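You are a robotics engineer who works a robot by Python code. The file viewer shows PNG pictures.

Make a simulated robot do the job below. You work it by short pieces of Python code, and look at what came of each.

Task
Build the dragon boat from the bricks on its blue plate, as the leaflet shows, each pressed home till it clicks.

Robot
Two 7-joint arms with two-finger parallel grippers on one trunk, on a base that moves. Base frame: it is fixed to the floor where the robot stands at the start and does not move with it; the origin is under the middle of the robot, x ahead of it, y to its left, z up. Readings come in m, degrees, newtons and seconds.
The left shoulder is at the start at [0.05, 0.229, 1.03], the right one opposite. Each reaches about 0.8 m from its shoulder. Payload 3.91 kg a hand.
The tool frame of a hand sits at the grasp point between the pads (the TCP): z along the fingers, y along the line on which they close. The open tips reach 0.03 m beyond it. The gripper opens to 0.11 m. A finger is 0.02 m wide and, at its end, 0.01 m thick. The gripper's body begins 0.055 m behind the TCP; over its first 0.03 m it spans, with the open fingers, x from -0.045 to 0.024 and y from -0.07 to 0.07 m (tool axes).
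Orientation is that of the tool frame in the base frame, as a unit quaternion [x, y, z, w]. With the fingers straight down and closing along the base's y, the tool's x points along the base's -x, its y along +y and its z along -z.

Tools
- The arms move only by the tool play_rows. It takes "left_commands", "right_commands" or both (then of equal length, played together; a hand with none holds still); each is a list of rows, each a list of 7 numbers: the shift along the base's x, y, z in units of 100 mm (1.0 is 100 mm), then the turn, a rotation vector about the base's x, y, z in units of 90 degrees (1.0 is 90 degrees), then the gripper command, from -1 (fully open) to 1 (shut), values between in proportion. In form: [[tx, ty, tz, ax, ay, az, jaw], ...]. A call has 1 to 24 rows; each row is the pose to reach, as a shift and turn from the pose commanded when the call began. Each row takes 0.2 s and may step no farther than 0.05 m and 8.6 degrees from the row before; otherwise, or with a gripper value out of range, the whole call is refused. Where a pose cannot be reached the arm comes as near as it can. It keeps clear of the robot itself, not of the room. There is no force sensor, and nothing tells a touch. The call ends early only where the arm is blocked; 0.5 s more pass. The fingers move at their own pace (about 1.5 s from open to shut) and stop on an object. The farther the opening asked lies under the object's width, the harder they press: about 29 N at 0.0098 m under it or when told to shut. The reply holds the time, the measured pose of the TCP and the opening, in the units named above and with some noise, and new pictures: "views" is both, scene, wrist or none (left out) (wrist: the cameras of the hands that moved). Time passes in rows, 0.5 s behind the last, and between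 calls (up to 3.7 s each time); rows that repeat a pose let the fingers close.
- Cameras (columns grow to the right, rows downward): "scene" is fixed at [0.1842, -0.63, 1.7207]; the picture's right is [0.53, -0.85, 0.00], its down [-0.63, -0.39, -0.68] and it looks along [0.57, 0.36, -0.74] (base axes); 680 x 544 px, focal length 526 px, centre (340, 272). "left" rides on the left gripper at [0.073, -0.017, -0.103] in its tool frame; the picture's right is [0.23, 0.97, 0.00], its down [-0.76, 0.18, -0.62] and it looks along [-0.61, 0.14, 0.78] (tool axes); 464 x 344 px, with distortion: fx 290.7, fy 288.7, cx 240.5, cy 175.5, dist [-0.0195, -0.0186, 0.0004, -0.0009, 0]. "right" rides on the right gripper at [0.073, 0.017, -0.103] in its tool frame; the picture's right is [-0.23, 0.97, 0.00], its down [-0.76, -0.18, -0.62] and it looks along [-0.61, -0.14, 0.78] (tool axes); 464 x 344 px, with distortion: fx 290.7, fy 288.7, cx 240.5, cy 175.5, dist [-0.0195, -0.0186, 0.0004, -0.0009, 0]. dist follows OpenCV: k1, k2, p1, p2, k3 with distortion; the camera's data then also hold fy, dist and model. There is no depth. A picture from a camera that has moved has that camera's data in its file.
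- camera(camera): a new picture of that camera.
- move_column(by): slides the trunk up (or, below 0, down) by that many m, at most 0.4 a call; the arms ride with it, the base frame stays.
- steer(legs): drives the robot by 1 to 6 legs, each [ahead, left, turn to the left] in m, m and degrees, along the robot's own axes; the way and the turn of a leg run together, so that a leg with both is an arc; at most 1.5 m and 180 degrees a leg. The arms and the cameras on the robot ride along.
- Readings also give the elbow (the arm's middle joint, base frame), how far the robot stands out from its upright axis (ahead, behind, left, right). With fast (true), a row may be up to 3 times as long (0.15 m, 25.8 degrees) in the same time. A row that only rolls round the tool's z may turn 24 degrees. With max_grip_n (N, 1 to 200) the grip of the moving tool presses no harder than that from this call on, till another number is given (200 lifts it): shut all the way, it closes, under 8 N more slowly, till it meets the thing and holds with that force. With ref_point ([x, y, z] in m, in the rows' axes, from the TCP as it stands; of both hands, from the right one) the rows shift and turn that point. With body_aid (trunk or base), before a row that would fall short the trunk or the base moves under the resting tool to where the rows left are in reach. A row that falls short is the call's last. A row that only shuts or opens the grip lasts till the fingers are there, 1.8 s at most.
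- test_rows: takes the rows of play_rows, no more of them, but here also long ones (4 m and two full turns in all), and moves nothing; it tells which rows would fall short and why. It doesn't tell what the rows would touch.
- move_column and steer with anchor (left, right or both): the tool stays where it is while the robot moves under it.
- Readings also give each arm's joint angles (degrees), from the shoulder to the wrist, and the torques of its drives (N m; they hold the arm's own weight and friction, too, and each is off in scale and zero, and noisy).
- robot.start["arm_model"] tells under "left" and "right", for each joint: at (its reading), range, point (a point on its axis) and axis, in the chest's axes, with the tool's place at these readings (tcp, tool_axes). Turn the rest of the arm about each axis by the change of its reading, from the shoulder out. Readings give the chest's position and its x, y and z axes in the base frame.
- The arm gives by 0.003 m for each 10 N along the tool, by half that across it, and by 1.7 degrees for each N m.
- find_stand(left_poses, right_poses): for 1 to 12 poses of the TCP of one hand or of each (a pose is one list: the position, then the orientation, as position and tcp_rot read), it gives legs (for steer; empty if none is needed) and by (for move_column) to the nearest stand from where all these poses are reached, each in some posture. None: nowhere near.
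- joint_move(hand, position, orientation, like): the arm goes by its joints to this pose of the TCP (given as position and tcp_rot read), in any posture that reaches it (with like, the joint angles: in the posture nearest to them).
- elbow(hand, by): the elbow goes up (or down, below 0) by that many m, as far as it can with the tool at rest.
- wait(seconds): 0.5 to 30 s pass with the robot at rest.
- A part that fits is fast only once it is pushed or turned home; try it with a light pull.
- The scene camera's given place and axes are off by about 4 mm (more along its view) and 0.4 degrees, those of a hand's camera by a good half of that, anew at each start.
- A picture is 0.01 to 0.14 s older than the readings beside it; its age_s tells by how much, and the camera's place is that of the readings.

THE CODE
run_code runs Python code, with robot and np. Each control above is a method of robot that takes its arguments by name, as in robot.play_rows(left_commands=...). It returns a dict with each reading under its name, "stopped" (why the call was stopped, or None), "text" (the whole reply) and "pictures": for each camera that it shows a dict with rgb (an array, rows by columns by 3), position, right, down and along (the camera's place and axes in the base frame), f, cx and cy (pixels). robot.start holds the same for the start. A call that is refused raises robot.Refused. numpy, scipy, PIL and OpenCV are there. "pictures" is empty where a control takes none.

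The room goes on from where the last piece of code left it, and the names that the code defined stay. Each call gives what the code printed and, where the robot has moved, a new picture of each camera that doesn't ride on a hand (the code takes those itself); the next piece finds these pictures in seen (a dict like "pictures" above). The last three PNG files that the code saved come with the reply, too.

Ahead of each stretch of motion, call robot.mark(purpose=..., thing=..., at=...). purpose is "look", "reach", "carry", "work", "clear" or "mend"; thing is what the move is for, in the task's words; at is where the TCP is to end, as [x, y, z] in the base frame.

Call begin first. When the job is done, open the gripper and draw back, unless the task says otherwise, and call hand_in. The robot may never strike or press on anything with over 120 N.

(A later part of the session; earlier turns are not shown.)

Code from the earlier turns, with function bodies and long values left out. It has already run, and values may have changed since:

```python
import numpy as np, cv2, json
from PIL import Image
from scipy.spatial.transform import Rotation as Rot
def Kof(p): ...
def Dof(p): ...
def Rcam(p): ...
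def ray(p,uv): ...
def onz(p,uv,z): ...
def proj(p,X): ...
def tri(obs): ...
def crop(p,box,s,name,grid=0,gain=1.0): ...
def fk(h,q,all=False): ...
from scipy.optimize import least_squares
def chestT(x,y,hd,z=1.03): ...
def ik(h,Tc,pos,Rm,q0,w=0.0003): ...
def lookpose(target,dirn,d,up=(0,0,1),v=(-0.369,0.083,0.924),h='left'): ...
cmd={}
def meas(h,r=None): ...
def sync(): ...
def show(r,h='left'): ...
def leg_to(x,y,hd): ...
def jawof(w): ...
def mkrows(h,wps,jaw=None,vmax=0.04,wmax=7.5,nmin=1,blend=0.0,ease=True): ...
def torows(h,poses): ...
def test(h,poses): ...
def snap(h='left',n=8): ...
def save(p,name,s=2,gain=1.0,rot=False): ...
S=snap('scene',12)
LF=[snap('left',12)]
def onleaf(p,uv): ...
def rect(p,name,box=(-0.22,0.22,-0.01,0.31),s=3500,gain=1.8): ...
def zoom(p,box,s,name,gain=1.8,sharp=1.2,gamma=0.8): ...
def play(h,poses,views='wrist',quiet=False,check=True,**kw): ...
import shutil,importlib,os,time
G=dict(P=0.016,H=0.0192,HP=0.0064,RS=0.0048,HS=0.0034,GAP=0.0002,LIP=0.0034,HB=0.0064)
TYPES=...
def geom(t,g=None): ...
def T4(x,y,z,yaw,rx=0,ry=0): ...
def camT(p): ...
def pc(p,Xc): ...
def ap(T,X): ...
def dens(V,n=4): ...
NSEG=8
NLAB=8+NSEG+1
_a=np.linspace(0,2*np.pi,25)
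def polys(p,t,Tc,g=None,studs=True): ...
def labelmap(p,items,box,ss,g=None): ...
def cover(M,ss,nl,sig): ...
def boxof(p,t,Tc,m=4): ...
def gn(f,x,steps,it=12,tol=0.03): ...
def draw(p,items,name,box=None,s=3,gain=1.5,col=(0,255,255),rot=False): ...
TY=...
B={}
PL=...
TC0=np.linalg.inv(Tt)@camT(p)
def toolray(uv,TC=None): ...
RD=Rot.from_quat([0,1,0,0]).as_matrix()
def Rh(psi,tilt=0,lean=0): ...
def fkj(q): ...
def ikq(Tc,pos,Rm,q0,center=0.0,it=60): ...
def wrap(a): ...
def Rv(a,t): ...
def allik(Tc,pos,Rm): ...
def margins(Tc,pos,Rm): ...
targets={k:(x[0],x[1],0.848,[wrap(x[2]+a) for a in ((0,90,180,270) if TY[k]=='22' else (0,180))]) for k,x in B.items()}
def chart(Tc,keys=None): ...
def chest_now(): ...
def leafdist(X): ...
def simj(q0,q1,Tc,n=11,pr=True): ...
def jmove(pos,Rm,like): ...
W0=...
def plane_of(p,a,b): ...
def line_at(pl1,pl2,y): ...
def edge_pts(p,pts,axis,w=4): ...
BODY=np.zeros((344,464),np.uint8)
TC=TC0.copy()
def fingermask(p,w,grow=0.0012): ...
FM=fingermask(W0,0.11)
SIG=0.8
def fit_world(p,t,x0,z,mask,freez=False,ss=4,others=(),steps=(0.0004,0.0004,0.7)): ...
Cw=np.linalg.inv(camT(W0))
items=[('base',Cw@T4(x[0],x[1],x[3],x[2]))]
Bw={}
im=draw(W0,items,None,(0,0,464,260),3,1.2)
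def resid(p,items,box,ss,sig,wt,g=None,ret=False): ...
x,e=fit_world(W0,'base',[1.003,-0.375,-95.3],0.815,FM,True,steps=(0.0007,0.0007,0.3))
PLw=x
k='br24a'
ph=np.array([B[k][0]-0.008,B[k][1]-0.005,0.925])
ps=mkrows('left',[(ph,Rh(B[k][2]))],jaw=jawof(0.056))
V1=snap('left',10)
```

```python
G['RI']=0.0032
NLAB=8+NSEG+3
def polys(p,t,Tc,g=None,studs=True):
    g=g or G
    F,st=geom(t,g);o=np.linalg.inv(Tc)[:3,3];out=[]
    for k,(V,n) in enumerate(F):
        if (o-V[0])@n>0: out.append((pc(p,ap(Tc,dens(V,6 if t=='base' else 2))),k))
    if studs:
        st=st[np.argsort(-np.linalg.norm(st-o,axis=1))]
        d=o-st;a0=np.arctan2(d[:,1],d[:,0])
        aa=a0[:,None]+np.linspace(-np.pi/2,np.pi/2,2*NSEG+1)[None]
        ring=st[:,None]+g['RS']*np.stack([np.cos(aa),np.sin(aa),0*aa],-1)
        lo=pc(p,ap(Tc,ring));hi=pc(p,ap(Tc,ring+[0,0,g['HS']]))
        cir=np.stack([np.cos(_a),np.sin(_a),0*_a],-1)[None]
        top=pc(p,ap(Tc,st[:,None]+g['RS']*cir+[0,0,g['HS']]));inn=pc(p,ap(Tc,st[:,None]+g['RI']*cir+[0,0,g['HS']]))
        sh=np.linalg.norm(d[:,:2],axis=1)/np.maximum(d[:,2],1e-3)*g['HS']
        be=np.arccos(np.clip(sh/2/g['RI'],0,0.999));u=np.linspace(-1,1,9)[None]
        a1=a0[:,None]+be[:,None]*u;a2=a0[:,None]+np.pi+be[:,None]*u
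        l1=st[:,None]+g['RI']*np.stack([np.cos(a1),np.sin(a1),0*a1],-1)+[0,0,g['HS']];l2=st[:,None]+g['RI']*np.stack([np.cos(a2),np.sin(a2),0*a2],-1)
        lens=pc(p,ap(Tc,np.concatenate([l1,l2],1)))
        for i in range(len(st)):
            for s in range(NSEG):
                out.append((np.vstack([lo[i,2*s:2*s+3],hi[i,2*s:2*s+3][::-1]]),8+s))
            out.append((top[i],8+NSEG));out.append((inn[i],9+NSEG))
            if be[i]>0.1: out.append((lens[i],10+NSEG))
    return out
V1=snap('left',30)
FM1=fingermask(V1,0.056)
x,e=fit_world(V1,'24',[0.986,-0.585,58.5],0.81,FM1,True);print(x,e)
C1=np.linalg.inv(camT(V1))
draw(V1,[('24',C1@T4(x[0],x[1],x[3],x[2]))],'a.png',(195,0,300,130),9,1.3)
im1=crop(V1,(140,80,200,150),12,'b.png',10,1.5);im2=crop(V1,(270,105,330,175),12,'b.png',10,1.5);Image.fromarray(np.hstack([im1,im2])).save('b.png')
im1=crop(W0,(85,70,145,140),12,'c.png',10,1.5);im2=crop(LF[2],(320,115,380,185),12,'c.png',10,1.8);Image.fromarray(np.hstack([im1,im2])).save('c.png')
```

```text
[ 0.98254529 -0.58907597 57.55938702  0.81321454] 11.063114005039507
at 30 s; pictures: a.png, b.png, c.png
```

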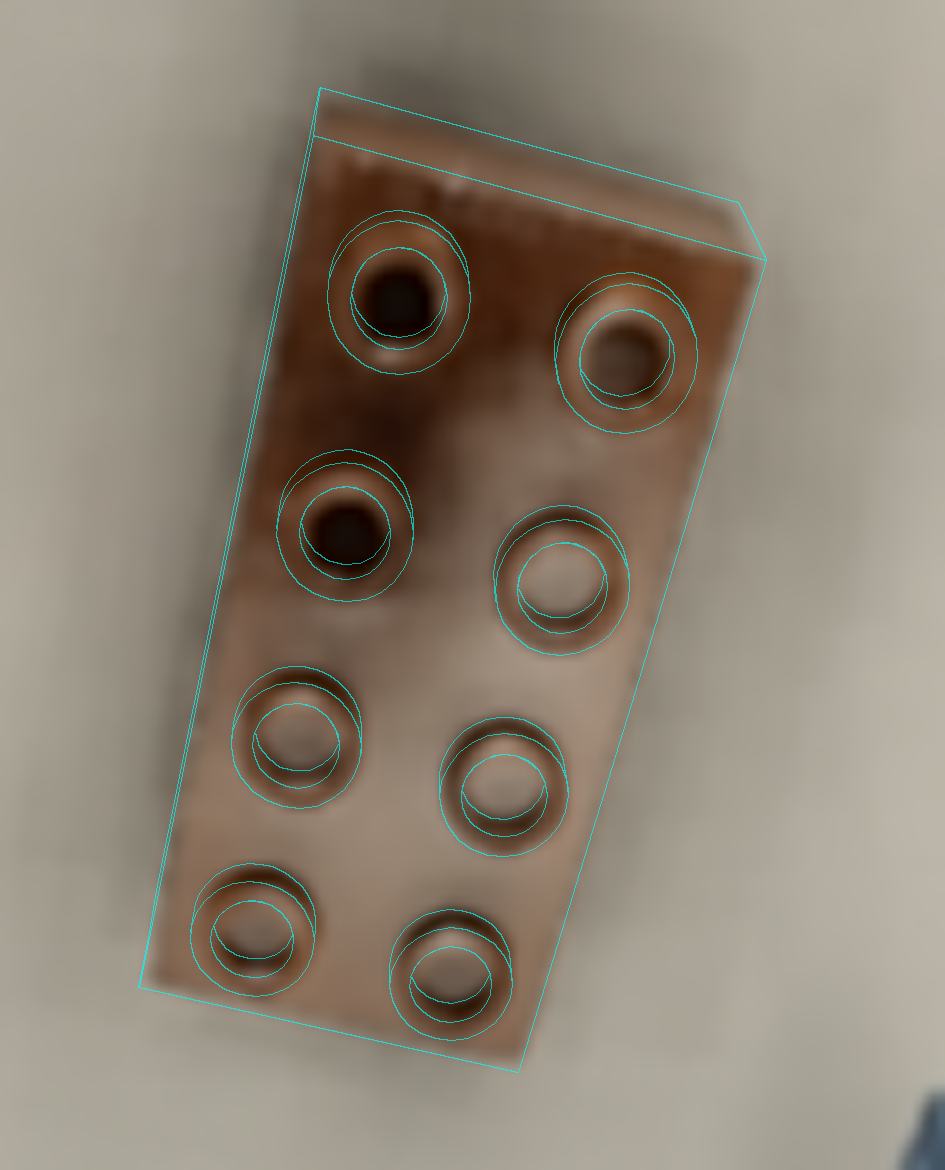

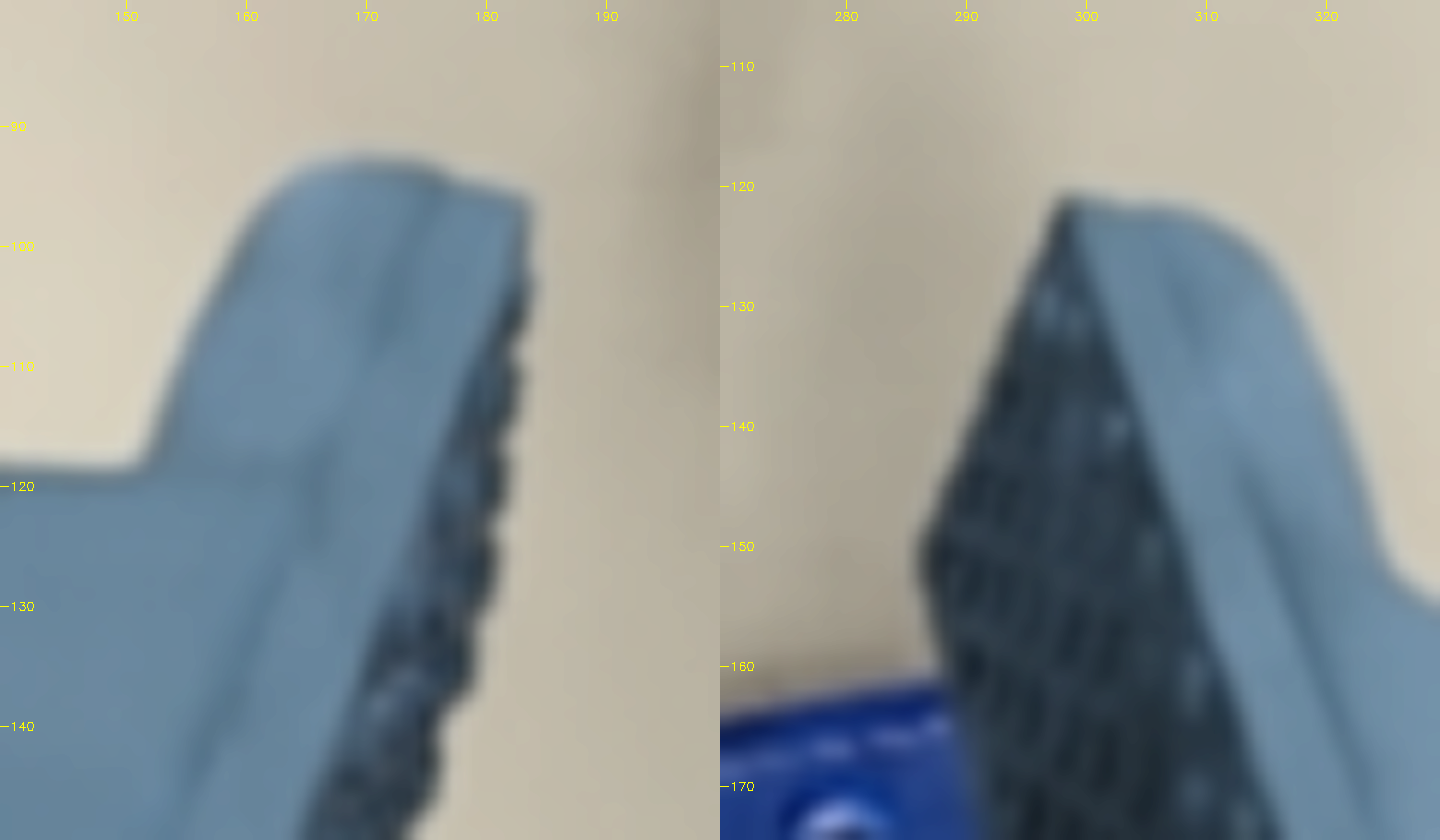

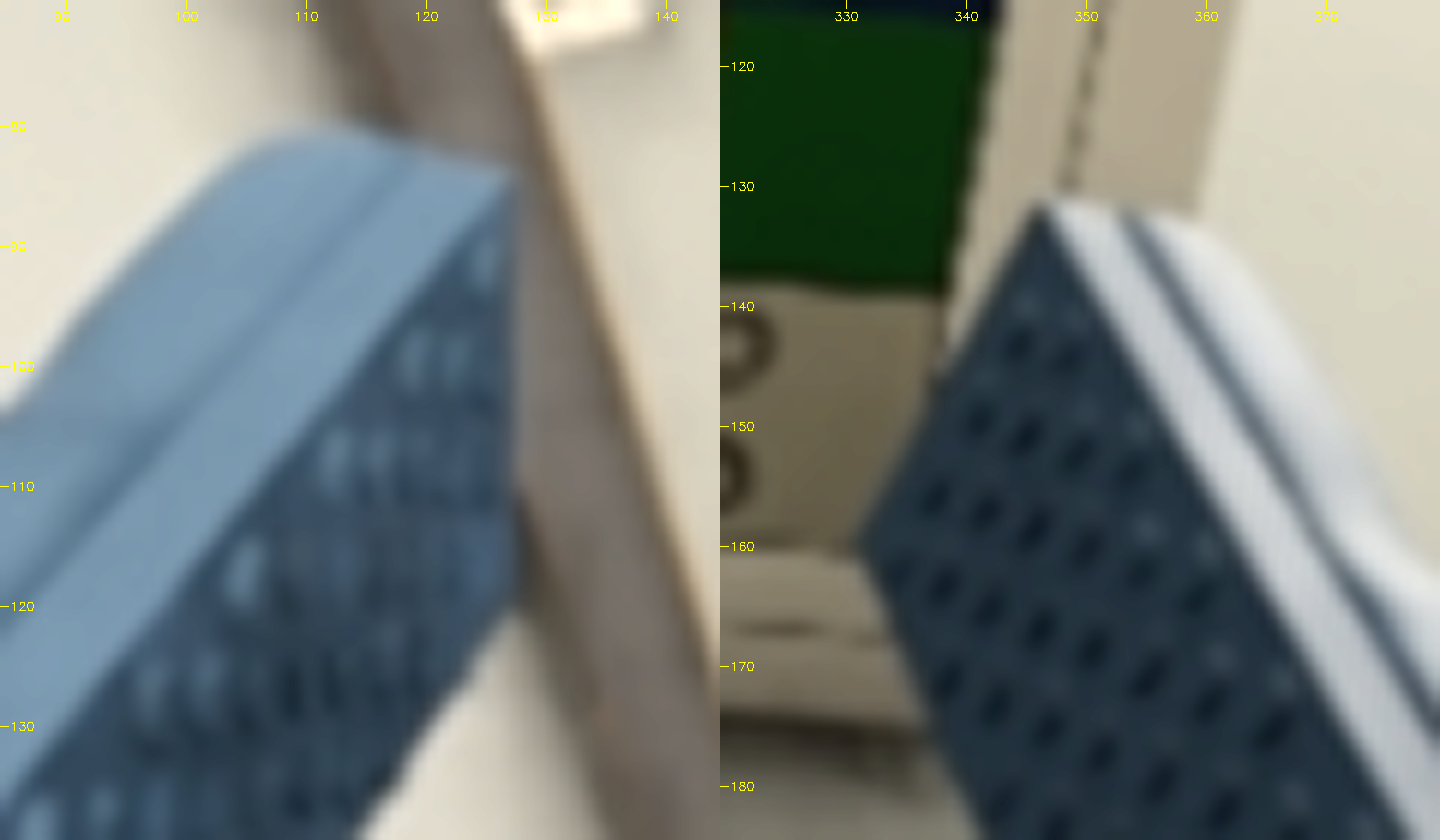

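```python
def nomTC():
    Ts=[]
    for p in LF+[W0,V1]:
        Tt=np.eye(4);Tt[:3,:3]=p['R'];Tt[:3,3]=p['tcp'];Ts.append(np.linalg.inv(Tt)@camT(p))
    T=np.eye(4);T[:3,:3]=Rot.from_matrix([t[:3,:3] for t in Ts]).mean().as_matrix();T[:3,3]=np.mean([t[:3,3] for t in Ts],0)
    print(np.round([t[:3,3] for t in Ts],4).tolist());return T
TCN=nomTC();print(np.round(TCN,4))
obs=[(0.11,-1,1,(127.6,83.8)),(0.11,-1,-1,(127.7,119.5)),(0.11,1,1,(346.3,131.0)),(0.11,1,-1,(331.0,159.7)),(0.056,-1,1,(183.7,95.8)),(0.056,1,1,(297.9,120.2)),(0.056,1,-1,(285.7,151.3))]
def dT(x):
    T=np.eye(4);T[:3,:3]=Rot.from_rotvec(np.radians(x[3:6])).as_matrix();T[:3,3]=x[:3];return T
def mkTC(x):
    T=TCN.copy();T[:3,3]+=np.array(x[:3])*1e-3;T[:3,:3]=Rot.from_rotvec(np.radians(x[3:6])).as_matrix()@T[:3,:3];return T
def fres(x):
    Ti=np.linalg.inv(mkTC(x))
    return np.concatenate([pc(V1,ap(Ti,np.array([sx*x[7]*1e-3,s*(w/2+x[6]*1e-3),0.03])))-uv for w,s,sx,uv in obs])/0.3
s=least_squares(lambda x:np.r_[fres(x),x[:3]/2.5,x[3:6]/0.25],[0,0,0,0,0,0,0.5,10]);print(np.round(s.x,2),np.round(fres(s.x)*0.3,2),np.sqrt(np.diag(np.linalg.inv(s.jac.T@s.jac))).round(2))
XC=s.x.copy()
```

```text
[[0.072, -0.0166, -0.1035], [0.0718, -0.0153, -0.1044], [0.073, -0.015, -0.103], [0.0723, -0.0173, -0.1046], [0.0719, -0.0153, -0.1038], [0.0734, -0.0161, -0.1029]]
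[[ 2.275e-01 -7.619e-01 -6.064e-01  7.240e-02]
 [ 9.738e-01  1.784e-01  1.412e-01 -1.590e-02]
 [ 6.000e-04 -6.226e-01  7.825e-01 -1.037e-01]
 [ 0.000e+00  0.000e+00  0.000e+00  1.000e+00]]
[-0.2   0.58 -1.14  0.16 -0.03  0.07  1.39  9.79] [-0.18  0.02 -0.1   0.08 -0.18 -0.13 -0.12  0.28  0.27 -0.03  0.14  0.14
  0.16 -0.35] [0.64 0.58 0.67 0.18 0.23 0.11 0.2  0.08]
at 30 s; pictures: none, as the robot has not moved
```

```python
YCC=np.array([[.299,.587,.114],[-.169,-.331,.5],[.5,-.419,-.081]],np.float32)
PSF=dict(sy=0.85,am=0.3,sc=1.2)
BS=8
def rawcover(M,ss,nl):
    H,W=M.shape[0]//ss,M.shape[1]//ss
    key=(H,W,ss)
    if key not in _IDX: _IDX[key]=((np.arange(H*ss)//ss)[:,None]*W+(np.arange(W*ss)//ss)[None,:]).astype(np.int32)
    C=np.bincount((M*(H*W)+_IDX[key]).ravel(),minlength=nl*H*W).reshape(nl,H,W)
    use=np.where(C.sum((1,2))>0)[0]
    return use,np.ascontiguousarray(C[use].transpose(1,2,0)).astype(np.float32)/ss**2
_IDX={}
def gb(C,s):
    o=cv2.GaussianBlur(C,(0,0),s,borderType=cv2.BORDER_REPLICATE);return o.reshape(C.shape)
def blk(A):
    H,W=A.shape[:2];A=np.pad(A,((0,-H%BS),(0,-W%BS),(0,0)));H,W=A.shape[:2]
    return A.reshape(H//BS,BS,W//BS,BS,-1).transpose(0,2,1,3,4).reshape(-1,BS*BS,A.shape[2])
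_g=np.stack(np.meshgrid(np.linspace(-1,1,BS),np.linspace(-1,1,BS)),-1).reshape(1,-1,2).astype(np.float32)
def resid2(p,items,box,wt,ss=4,g=None,psf=None,lam=0.5):
    psf=psf or PSF
    x0,y0,x1,y1=box;I=p['f32'][y0:y1,x0:x1]@YCC.T
    use,C=rawcover(labelmap(p,items,box,ss,g),ss,1+len(items)*NLAB)
    Cy=gb(C,psf['sy']);Cy=Cy+psf['am']*(Cy-gb(Cy,1.3));Cc=gb(C,psf['sc'])
    w=blk(wt[...,None].astype(np.float32));keep=w.sum((1,2))>4;w=w[keep];Ib=blk(I)[keep]*w;out=[]
    for A,sl,wg in((Cy,slice(0,1),1.0),(Cc,slice(1,3),1.3)):
        A=blk(A)[keep]*w;y=Ib[...,sl];Af=A.reshape(-1,A.shape[2]).astype(float);yf=y.reshape(-1,y.shape[2])
        c=np.linalg.solve(Af.T@Af+1e-2*np.eye(Af.shape[1]),Af.T@yf);y=y-A@c.astype(np.float32)
        A=np.concatenate([A,_g*w*0.5],2);At=A.transpose(0,2,1)
        d=np.linalg.solve(At@A+lam*np.eye(A.shape[2],dtype=np.float32),At@y)
        out+=[wg*(y-A@d).ravel(),wg*np.sqrt(lam)*d.ravel()*0]
    return np.concatenate(out[::2]).astype(float)
def nearmask(p,items,box,m=4):
    M=(labelmap(p,items,box,1)>0).astype(np.uint8);return cv2.dilate(M,cv2.getStructuringElement(cv2.MORPH_ELLIPSE,(2*m+1,2*m+1)))
def camW(p):
    """corrected camera pose in the base frame"""
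    return camT(p)@np.linalg.inv(TCN)@TC
TC=mkTC(XC)
C1=np.linalg.inv(camW(V1));x0=[0.9825,-0.589,57.6,0.812]
it0=[('24',C1@T4(x0[0],x0[1],x0[3],x0[2]))];box=boxof(V1,*it0[0],7);wt=nearmask(V1,it0,box,6)
t0_=time.time()
def f(x):
    g=dict(G,HS=x[4],RS=x[5],RI=x[6],GAP=x[7])
    return resid2(V1,[('24',C1@T4(x[0],x[1],x[3],x[2]))],box,wt,5,g,dict(sy=x[8],am=x[9],sc=x[10]))
x,e=gn(f,x0+[0.004,0.0048,0.003,0.0003,0.85,0.3,1.2],[2e-4,2e-4,0.3,4e-4,3e-4,2e-4,2e-4,2e-4,0.05,0.1,0.1],it=25);print(np.round(x,4),e,time.time()-t0_)
```

```text
[ 9.8300e-01 -5.8790e-01  5.7979e+01  8.1160e-01  3.6000e-03  4.7000e-03
  2.8000e-03  3.0000e-04  9.9460e-01  3.5376e+00  1.1707e+00] 1.7986413297785608 5.4897871017456055
at 30 s; pictures: none, as the robot has not moved
```

```python
Y=V1['f32']@YCC.T
print(Y[108,148:162].round().T,Y[135,284:298].round().T)
for psf in [dict(sy=0.85,am=0.3,sc=1.2),dict(sy=1.0,am=1.0,sc=1.2),dict(sy=1.0,am=3,sc=1.2)]:
    def f(x): return resid2(V1,[('24',C1@T4(x[0],x[1],x[3],x[2]))],box,wt,5,dict(G,HS=x[4],RS=x[5],RI=x[6],GAP=x[7]),psf)
    x,e=gn(f,x0+[0.004,0.0048,0.003,0.0003],[2e-4,2e-4,0.3,4e-4,3e-4,2e-4,2e-4,2e-4],it=25);print(np.round(x*[1e3,1e3,1,1e3,1e3,1e3,1e3,1e3],2),e)
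PSF=dict(sy=1.0,am=1.0,sc=1.2)
G.update(HS=0.0036,RS=0.0047,RI=0.0029,GAP=0.0003)
def fitw(p,t,x0,mask,freez=False,ss=4,before=(),after=(),sc=1.0,it=20):
    Ci=np.linalg.inv(camW(p));x0=np.array(x0,float)
    mk=lambda x:(t,Ci@T4(x[0],x[1],x[3] if len(x)>3 else x0[3],x[2]))
    oth=lambda L:[(a,Ci@T) for a,T in L]
    box=boxof(p,*mk(x0),8);wt=nearmask(p,[mk(x0)],box,7)*(1.0-mask[box[1]:box[3],box[0]:box[2]])
    d=np.linalg.norm(mk(x0)[1][:3,3]);s=sc*0.35*d/290;L=max(TYPES[t][:2])*0.008
    st=[s,s,np.degrees(s/L)*1.5,s*max(1,0.5*d/L)]
    x,e=gn(lambda x:resid2(p,oth(before)+[mk(x)]+oth(after),box,wt,ss),x0[:4 if freez else 3],st[:4 if freez else 3],it=it)
    return np.r_[x,x0[3]][:4],e
np.set_printoptions(suppress=True,precision=4,linewidth=170)
t0_=time.time()
xa,e=fitw(W0,'base',[0.9993,-0.3786,-95.57,0.8075],FM,True);print(xa,e,time.time()-t0_)
xb,e=fitw(V1,'base',[0.9993,-0.3786,-95.57,0.8075],FM1,True,sc=2);print(xb,e,time.time()-t0_)
for k in ['wslopeB']:
    print(fitw(W0,'s2',list(Bw[k][:3])+[0.81],FM,sc=2),fitw(V1,'s2',list(Bw[k][:3])+[0.81],FM1,sc=2))
draw(V1,[('base',C1@T4(xb[0],xb[1],xb[3],xb[2]))],'a.png',(205,150,320,235),10,1.3)
draw(W0,[('base',np.linalg.inv(camW(W0))@T4(xa[0],xa[1],xa[3],xa[2]))],'b.png',(135,0,240,150),8,1.3);
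```

```text
[[140. 139. 139. 138. 138. 138. 133. 110.  90.  86.  87.  87.  88.  87.]
 [ -7.  -7.  -7.  -7.  -7.  -6.  -2.   2.   7.  10.  11.  11.  11.  11.]
 [  3.   3.   3.   3.   3.   2.   0.  -3.  -7.  -9. -11. -11. -11. -11.]] [[109. 109. 110. 110. 110. 111. 111. 105.  82.  51.  38.  38.  38.  36.]
 [ -6.  -6.  -6.  -6.  -6.  -6.  -5.  -4.  -2.   1.   4.   5.   5.   5.]
 [  3.   3.   3.   3.   3.   3.   2.   2.  -0.  -2.  -4.  -5.  -5.  -5.]]
[ 9.8288e+02 -5.8825e+02  5.7850e+01  8.1250e+02  3.7300e+00  4.6100e+00
  2.9200e+00  5.0000e-01] 1.9214001106635652
[ 9.8287e+02 -5.8822e+02  5.7800e+01  8.1246e+02  3.7000e+00  4.6200e+00
  2.8600e+00  5.3000e-01] 1.8875133839371492
[ 9.8301e+02 -5.8774e+02  5.7980e+01  8.1103e+02  3.9300e+00  4.6700e+00
  2.8700e+00  3.0000e-01] 1.8009409870127429
[  0.9999  -0.3804 -95.6484   0.8092] 2.8517420556822226 5.223167896270752
[  0.9994  -0.3801 -95.4512   0.8095] 2.017639892244207 9.08545184135437
(array([  0.8999,  -0.4667, -44.9575,   0.81  ]), np.float64(1.3066010245048088)) (array([  0.8992,  -0.4657, -47.0298,   0.81  ]), np.float64(2.1030253309405653))
at 30 s; pictures: a.png, b.png
```

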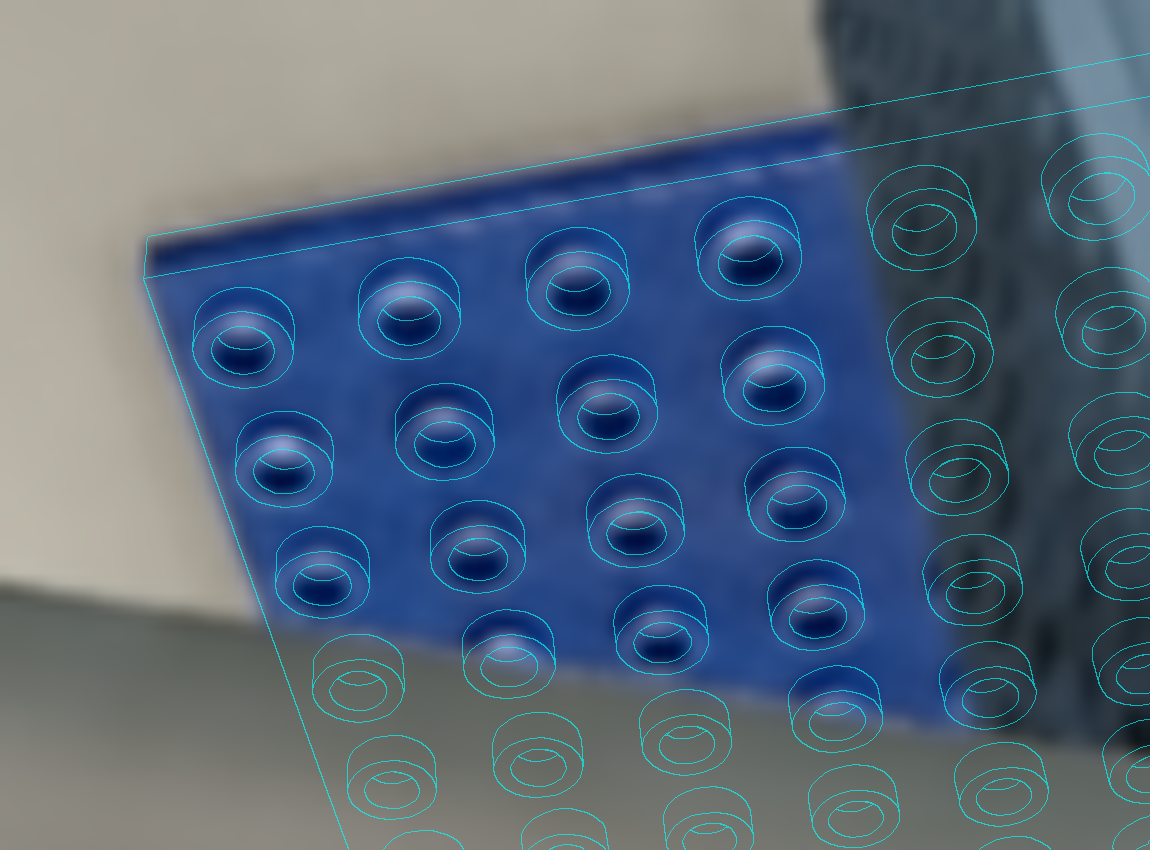

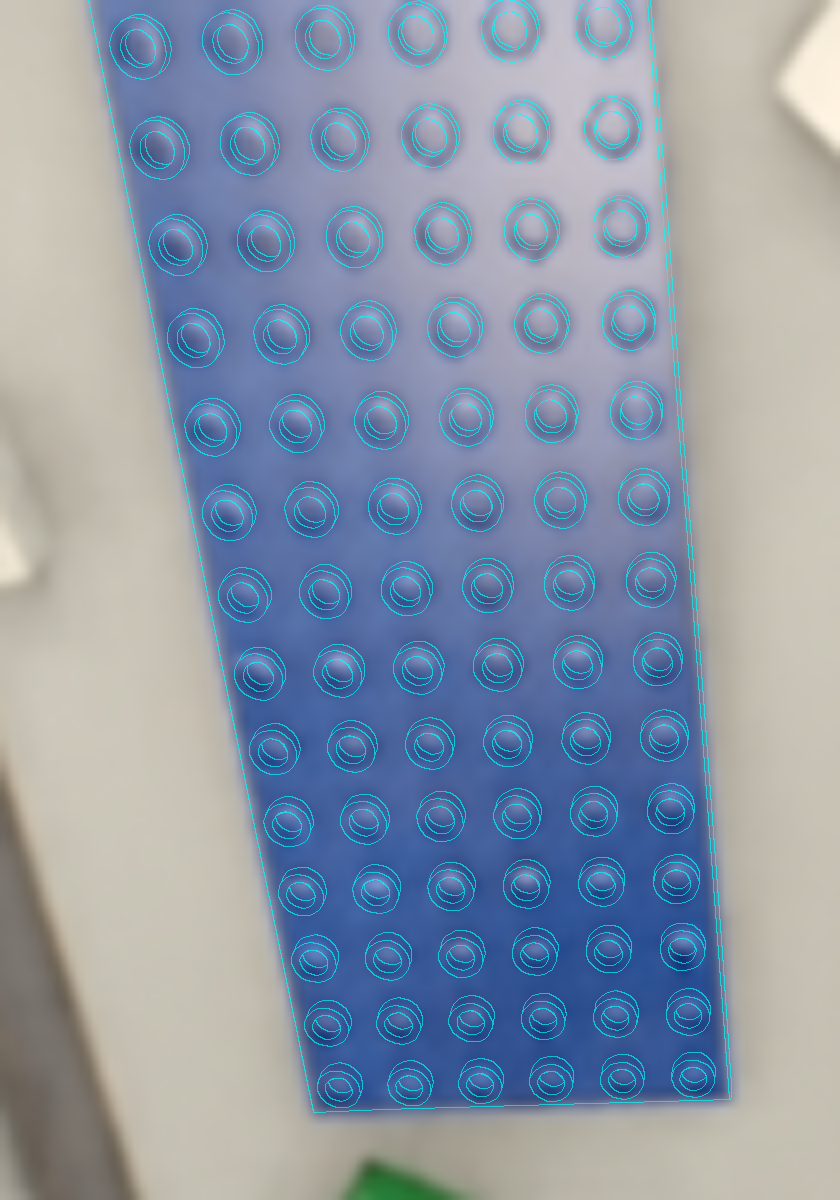

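```python
PSF=dict(sy=0.9,am=0.6,sc=1.15);G.update(HS=0.0037,RS=0.00465,RI=0.0029,GAP=0.0004,HB=0.005)
ZT=0.8112
PLT=np.array([0.9996,-0.3802,-95.55,0.8158-G['HB']])
def toolW(p): return camT(p)@np.linalg.inv(TCN)
def yaw_of(Rm): return np.degrees(np.arctan2(-Rm[1,0],-Rm[0,0]))
def rel_goal(p,pos,Rm):
    """commanded pose that brings the TCP, as seen in picture p, to pos / yaw of Rm"""
    Tw=toolW(p);c,Rc=p['cmd']
    dy=wrap(yaw_of(Rm)-yaw_of(Tw[:3,:3]))
    return c+(np.array(pos)-Tw[:3,3]), wrap(yaw_of(Rc)+dy)
xb=np.array([0.9829,-0.5882,57.85])
gp,gy=rel_goal(V1,[xb[0],xb[1],ZT+0.037],Rh(xb[2]));print(toolW(V1)[:3,3],V1['tcp'],V1['cmd'][0],gp,gy)
ps=mkrows('left',[(gp+[0,0,0.03],Rh(gy)),(gp,Rh(gy),None,0.02)],blend=0.5)
ps+=[(gp,Rh(gy),jawof(0.018))]
robot.mark(purpose='reach',thing='brown 2x4 brick',at=gp.tolist())
r=play('left',ps)
V2=snap('left',20);save(V2,'a.png',3,1.3);print(r['left_joint torques'],toolW(V2)[:3,3]-cmd['left'][0])
```

```text
[ 0.9873 -0.5823  0.9229] [ 0.9874 -0.5813  0.9237] [ 0.9864 -0.582   0.925 ] [ 0.982  -0.5879  0.8503] 57.94719633431251
t 31.8 stopped None | [0.9817, -0.5893, 0.8508] [-0.484, 0.875, 0.0, 0.001] w 0.0306 q [-60.6, 116.3, 16.6, 57.0, -49.7, 61.6, -62.0] elb [0.8343, -0.3621, 1.1709] base [0.3169, -0.2192, -86.0] chest [0.3169, -0.2153, 1.1178]
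   meas-cmd mm [-0.3 -1.4  0.5] deg [ 0.06 -0.1  -0.05]
[7.6, 5.11, 5.52, -3.48, -0.09, -0.22, 0.18] [-0.0009 -0.0013 -0.0001]
at 32 s; pictures: scene, a.png
```

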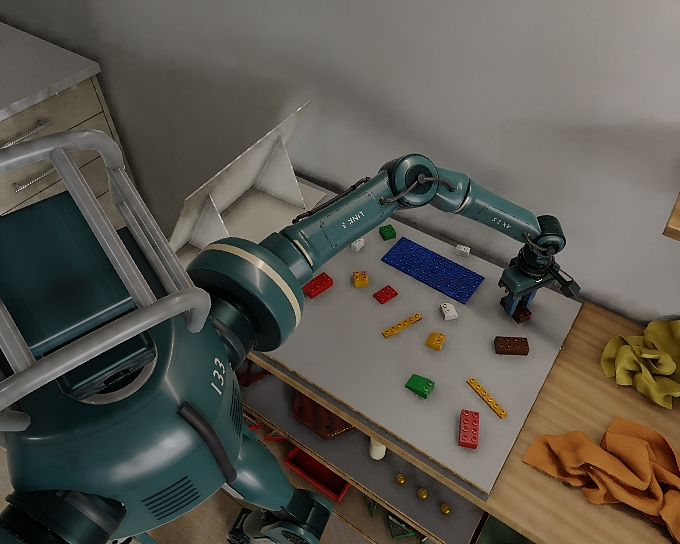

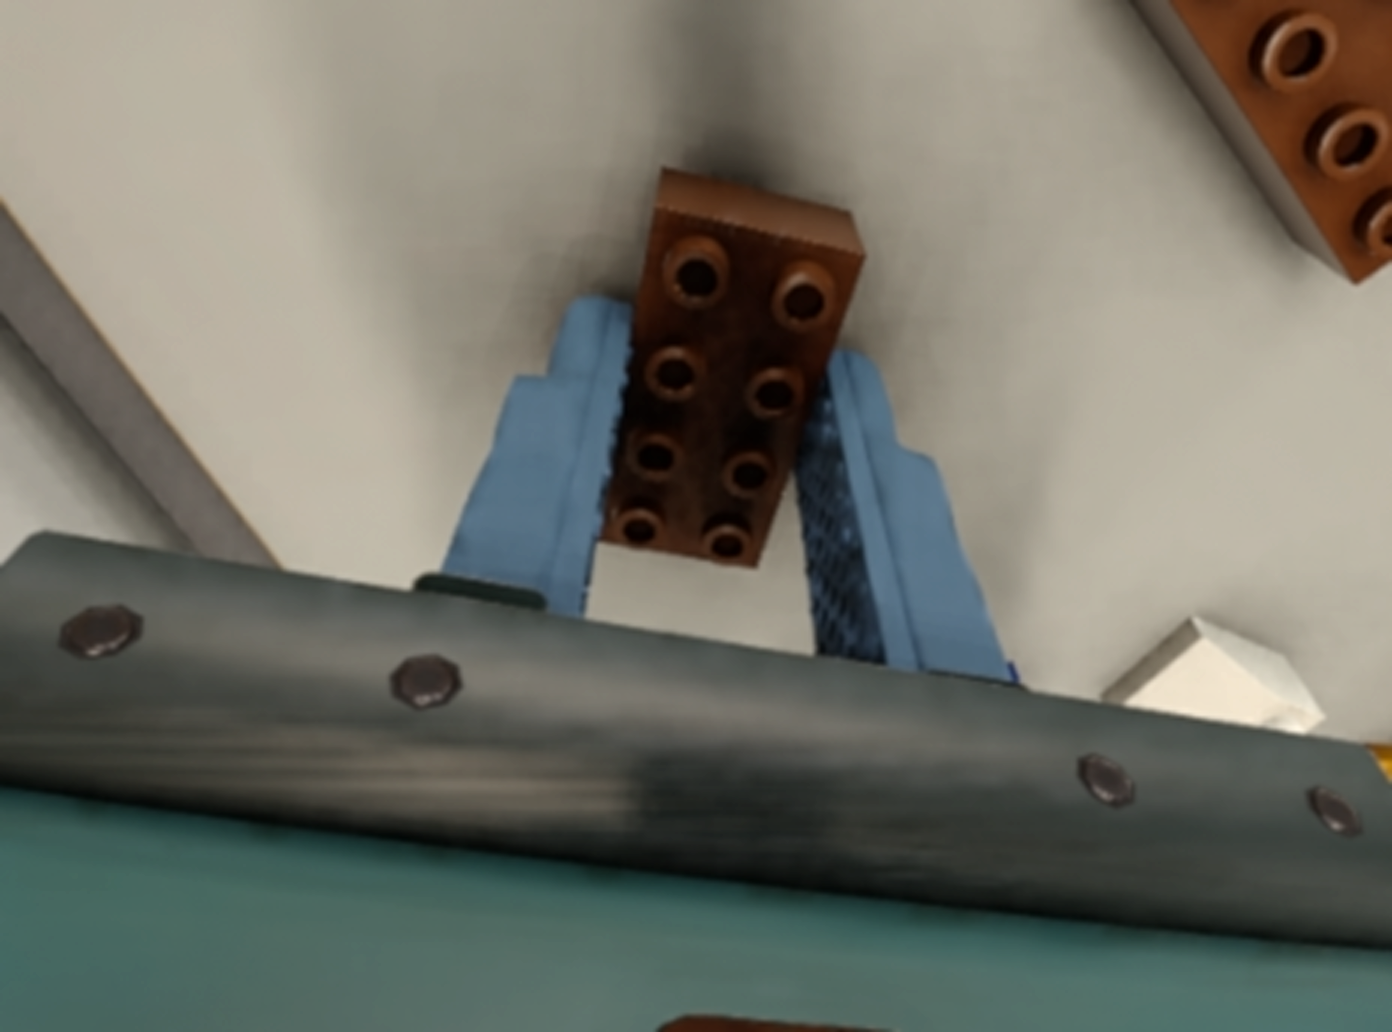

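```python
TD=np.eye(4);TD[:3,:3]=RD          # upright hand frame U: tool = U @ TD
def CU(): return np.linalg.inv(TD@TC)   # U -> camera
def Th(x): return T4(x[0],x[1],x[2],x[3],x[4],x[5])
def fith(p,t,x0,mask,free=(0,1,2,3),before=(),ss=5,g=None,m=6):
    x0=np.array(x0,float);free=list(free);cu=CU()
    def mk(v):
        x=x0.copy();x[free]=v;return [(t,cu@Th(x))]
    box=boxof(p,*mk(x0[free])[0],m+1);wt=nearmask(p,mk(x0[free]),box,m)*(1.0-mask[box[1]:box[3],box[0]:box[2]])
    L=max(TYPES[t][:2])*0.008;st=np.array([1.5e-4,1.5e-4,3e-4,np.degrees(2e-4/L),0.8,0.6])
    v,e=gn(lambda v:resid2(p,list(before)+mk(v),box,wt,ss,g),x0[free],st[free],it=20)
    x=x0.copy();x[free]=v;return x,e
def fmt(x): return np.round(np.array(x)*[1e3,1e3,1e3,1,1,1],2)
def maskheld(p,t,x,w):
    """fingers, except where the held brick covers them"""
    M=fingermask(p,w+0.0015,0.0008)
    return M
FM2=maskheld(V2,'24',None,0.0306)
for free in [(0,1,2,3),(0,1,2,3,4,5)]:
    h,e=fith(V2,'24',[0,0,-0.038,0,0,0],FM2,free);print(fmt(h),e)
h,e=fith(V2,'24',[0,0,-0.038,0,0,0],FM2)
print('world',(camW(V2)@CU()@Th(h))[:3,3])
for p_,m_ in((V1,FM1),(V2,FM2)): print(fitw(p_,'24',[0.883,-0.612,118.6,ZT],m_,False,sc=3))
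im=draw(V2,[('24',CU()@Th(h))],None,(170,40,320,210),7,2.0);im[cv2.Canny(cv2.resize(FM2[40:210,170:320]*255,None,fx=7,fy=7),50,100)>0]=(255,0,0);Image.fromarray(im).save('a.png')
```

```text
[  1.28   0.   -38.55  -0.1    0.     0.  ] 1.4541194791812386
[  0.92  -0.48 -38.07   0.01  -1.28   0.48] 1.4523487166512685
world [ 0.9818 -0.5881  0.8116]
(array([  0.8837,  -0.6125, 118.7988,   0.8112]), np.float64(1.7196098698608893))
(array([  0.8829,  -0.6133, 118.0842,   0.8112]), np.float64(1.6554872124225628))
at 32 s; pictures: a.png
```

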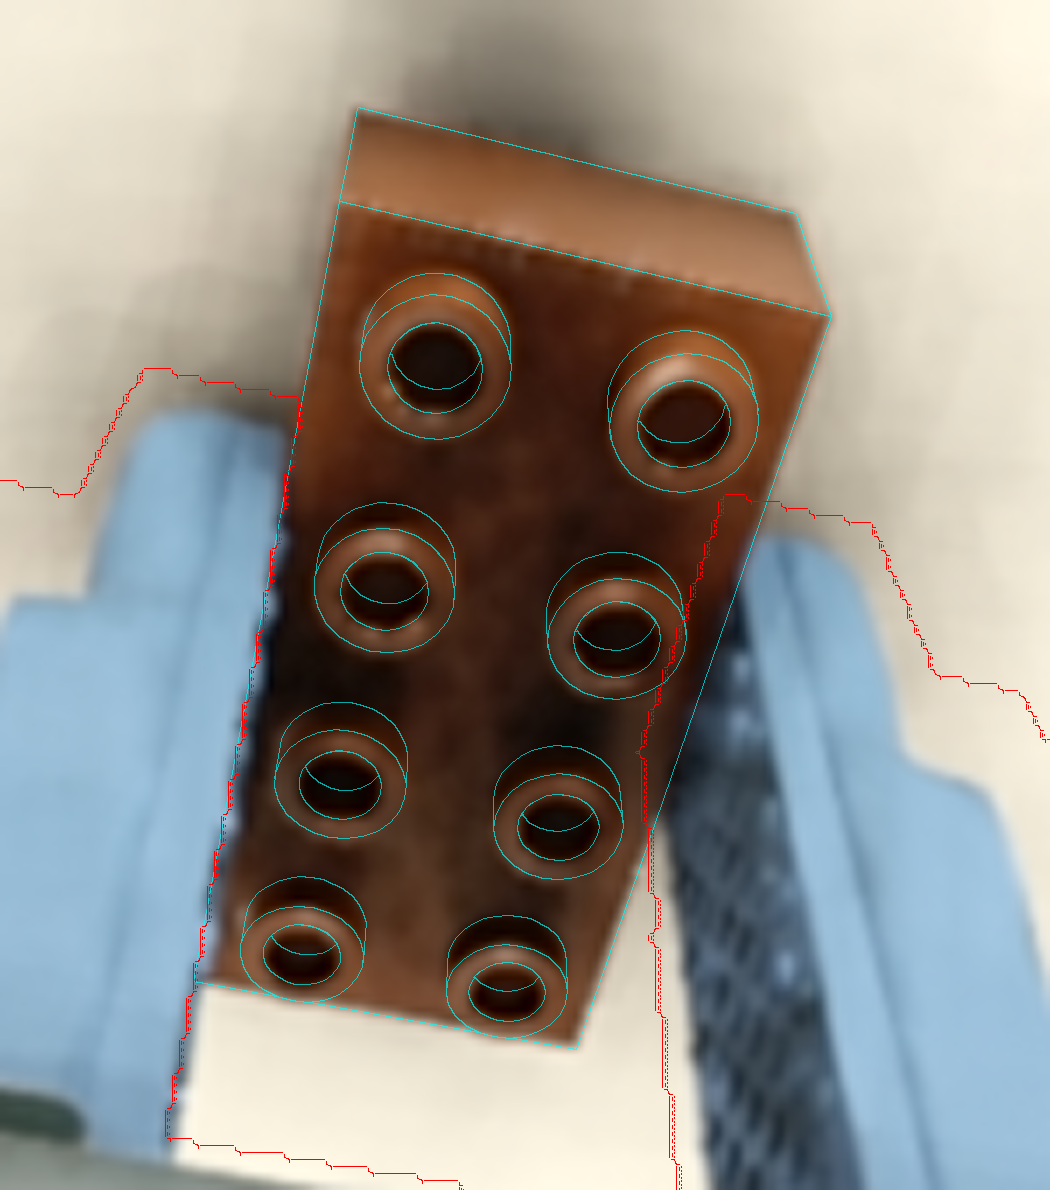

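```python
H_,HP_=G['H'],G['HP']
# seat: type, centre column, centre row, level above the plate top, turn in the plate frame
SEAT={'b1':('24',3.5,2.5,0,0),'b2':('22',6.5,2.5,0,0),'b3':('24',9.5,2.5,0,0),
 'wT':('s2',0.5,4.5,0,180),'wH':('s2',12.5,0.5,0,0),
 'r1':('24',2.5,2.5,H_,0),'r2':('24',6.5,2.5,H_,0),'r3':('24',10.5,2.5,H_,0),
 'o1':('16',4,2.5,2*H_,0),'o2':('16',7,2.5,2*H_,0),
 'gT':('22',1.5,2.5,2*H_,0),'or':('22',9.5,2.5,2*H_,0),'gH':('22',11.5,2.5,2*H_,0),
 'm1':('12',4,2.5,2*H_+HP_,0),'m2':('12',7,2.5,2*H_+HP_,0),
 'yT':('s2',0.5,2.5,3*H_,180),'yH':('22',11.5,2.5,3*H_,0),
 'jaw':('23',12,2.5,4*H_,0),'head':('s3',12,2.5,4*H_+HP_,0),'horn':('12',11,2.5,5*H_+HP_,0)}
def seatT(s,flip=0):
    t,c,r_,z,yw=SEAT[s];return T4((c-6.5)*0.016,(r_-2.5)*0.016,G['HB']+z,yw+flip)
def plateW(): return T4(PLT[0],PLT[1],PLT[3],PLT[2])
def hand_for(s,h,flip,up=0.0):
    U=plateW()@seatT(s,flip)@np.linalg.inv(T4(h[0],h[1],h[2],h[3]))
    return U[:3,3]+[0,0,up],np.degrees(np.arctan2(U[1,0],U[0,0]))
built=[]
HELD=h.copy()
pp,py=hand_for('b1',HELD,180,0.012);print(pp,py)
c0=cmd['left'][0]
ps=mkrows('left',[(c0+[0,0,0.05],cmd['left'][1],None,0.03),(pp+[0,0,0.035],Rh(py)),(pp,Rh(py),None,0.02)],blend=1.0)
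robot.mark(purpose='carry',thing='brown 2x4 brick',at=(pp-[0,0,0.012]).tolist())
r=play('left',ps)
V3=snap('left',20);save(V3,'a.png',3,1.3);print(r['left_joint torques'],toolW(V3)[:3,3]-cmd['left'][0])
```

```text
[ 1.0041 -0.3337  0.8663] 84.55167418014616
t 34.5 stopped None | [1.0055, -0.3321, 0.8659] [-0.673, 0.74, 0.002, 0.001] w 0.0306 q [17.1, 119.9, -72.8, 87.8, -46.4, 46.9, -53.9] elb [0.8237, -0.1954, 1.2509] base [0.3169, -0.2192, -86.0] chest [0.3168, -0.2153, 1.1177]
   meas-cmd mm [ 1.4  1.6 -0.4] deg [0.25 0.07 0.02]
[1.31, 9.91, 5.52, -2.88, -0.2, -0.34, 0.21] [ 0.0007  0.0013 -0.0019]
at 35 s; pictures: scene, a.png
```

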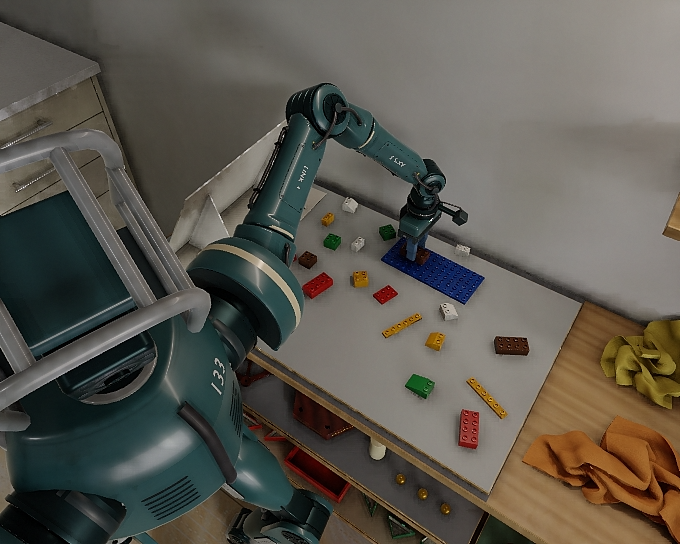

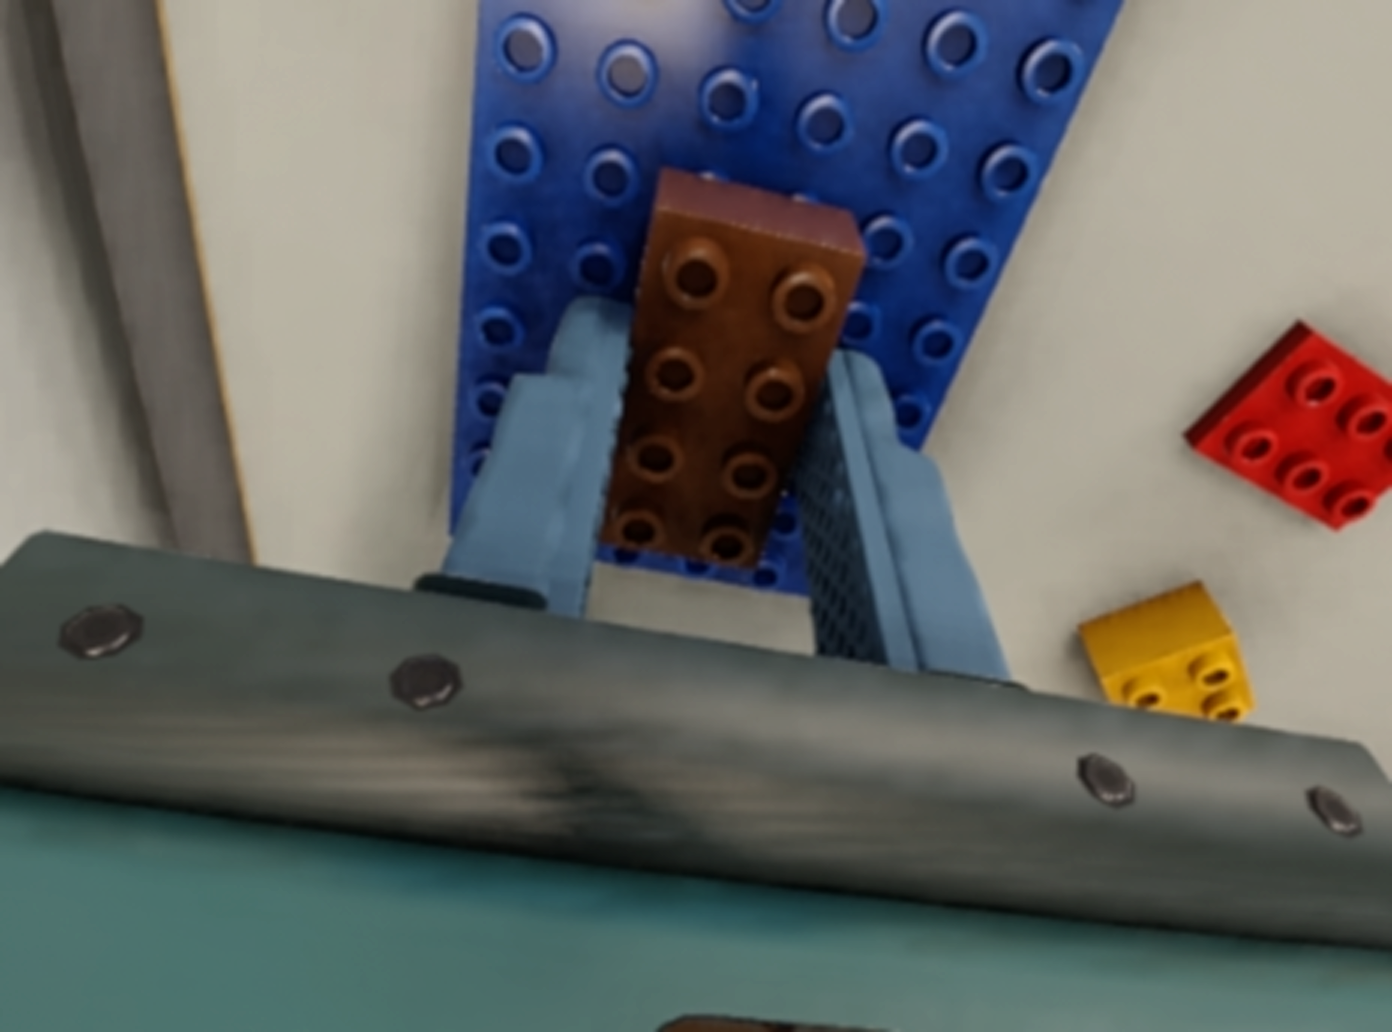

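```python
def labelmap(p,items,box,ss,g=None):
    x0,y0,x1,y1=box;M=np.zeros(((y1-y0)*ss,(x1-x0)*ss),np.int32)
    for n,(t,Tc) in enumerate(items):
        for uv,k in polys(p,t,Tc,g):
            u,v=uv[0]
            if k>=8 and (u<x0-30 or u>x1+30 or v<y0-30 or v>y1+30): continue
            q=np.round(((uv-[x0,y0]+0.5)*ss-0.5)*16).astype(np.int32)
            cv2.fillPoly(M,[q],int(1+n*NLAB+k),cv2.LINE_8,4)
    return M
def asm_items(Tp,blt=None):
    """Tp: plate -> camera"""
    L=[(SEAT[s][3],-np.linalg.norm((Tp@seatT(s))[:3,3]),SEAT[s][0],Tp@seatT(s)) for s in (built if blt is None else blt)]
    L.sort(key=lambda a:(round(a[0],4),a[1]))
    return [('base',Tp)]+[(a[2],a[3]) for a in L]
def to6(T):
    y,pi,ro=Rot.from_matrix(T[:3,:3]).as_euler('ZYX',degrees=True);return np.r_[T[:3,3],y,ro,pi]
def merged_resid(p,items,box,wt,ss):
    return resid2(p,items,box,wt,ss)
def fit_seat(p,s,flip,mask,x0=None,free=(0,1,2,3,4,5),ss=3,blt=None,coarse=True,box=None):
    """pose of seat s in the upright hand frame"""
    cu=CU();Si=np.linalg.inv(seatT(s,flip));free=list(free)
    if x0 is None: x0=to6(np.linalg.inv(cu)@np.linalg.inv(camW(p))@plateW()@seatT(s,flip))
    x0=np.array(x0,float)
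    def mk(v):
        x=x0.copy();x[free]=v;return asm_items(cu@Th(x)@Si,blt)
    if box is None:
        M=labelmap(p,mk(x0[free]),(0,0,464,344),1)>0;M&=mask==0;ys,xs=np.where(M)
        box=(max(xs.min()-6,0),max(ys.min()-6,0),min(xs.max()+7,464),min(ys.max()+7,344))
    wt=nearmask(p,mk(x0[free]),box,6)*(1.0-mask[box[1]:box[3],box[0]:box[2]])
    st=np.array([2e-4,2e-4,3e-4,0.2,0.4,0.4])[free];v=x0[free]
    if coarse:
        n=sum(f<4 for f in free)
        v4,e=gn(lambda u:resid2(p,mk(np.r_[u,v[n:]]),box,wt,2),v[:n],st[:n]*2.5,it=6,tol=0.2);v=np.r_[v4,v[n:]]
    v,e=gn(lambda v:resid2(p,mk(v),box,wt,ss),v,st,it=10,tol=0.08)
    x=x0.copy();x[free]=v;return x,e
def heldmask(p,t,h,w):
    M=fingermask(p,w+0.0015,0.0008)
    return M|nearmask(p,[(t,CU()@Th(h))],(0,0,464,344),3)
t0_=time.time()
MK=heldmask(V3,'24',HELD,0.0306)
xs,e=fit_seat(V3,'b1',180,MK);print(fmt(xs),e,time.time()-t0_)
xs4,e=fit_seat(V3,'b1',180,MK,np.r_[xs[:4],0,0],free=(0,1,2,3),coarse=False);print(fmt(xs4),e)
its=asm_items(CU()@Th(xs)@np.linalg.inv(seatT('b1',180)))
for free in [(0,1,2,3),(0,1,2,3,4,5)]:
    h,e=fith(V3,'24',HELD,FM2,free,before=its);print(fmt(h),e)
print('plate in world',fmt(to6(camW(V3)@its[0][1])))
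draw(V3,its+[('24',CU()@Th(h))],'a.png',(130,0,390,210),5,1.8);
```

```text
[ -1.     0.21 -47.37  -0.27  -1.11   0.37] 1.7889805977069257 8.00351357460022
[ -0.82   0.17 -47.48  -0.12   0.     0.  ] 1.9801849807636756
[  1.5    0.23 -38.75  -0.01   0.     0.  ] 1.5966388806988738
[  1.16   0.05 -38.12   0.31  -0.25   0.19] 1.5938542151301325
plate in world [ 999.75 -380.94  812.25  -95.77    1.06   -0.14]
at 35 s; pictures: a.png
```

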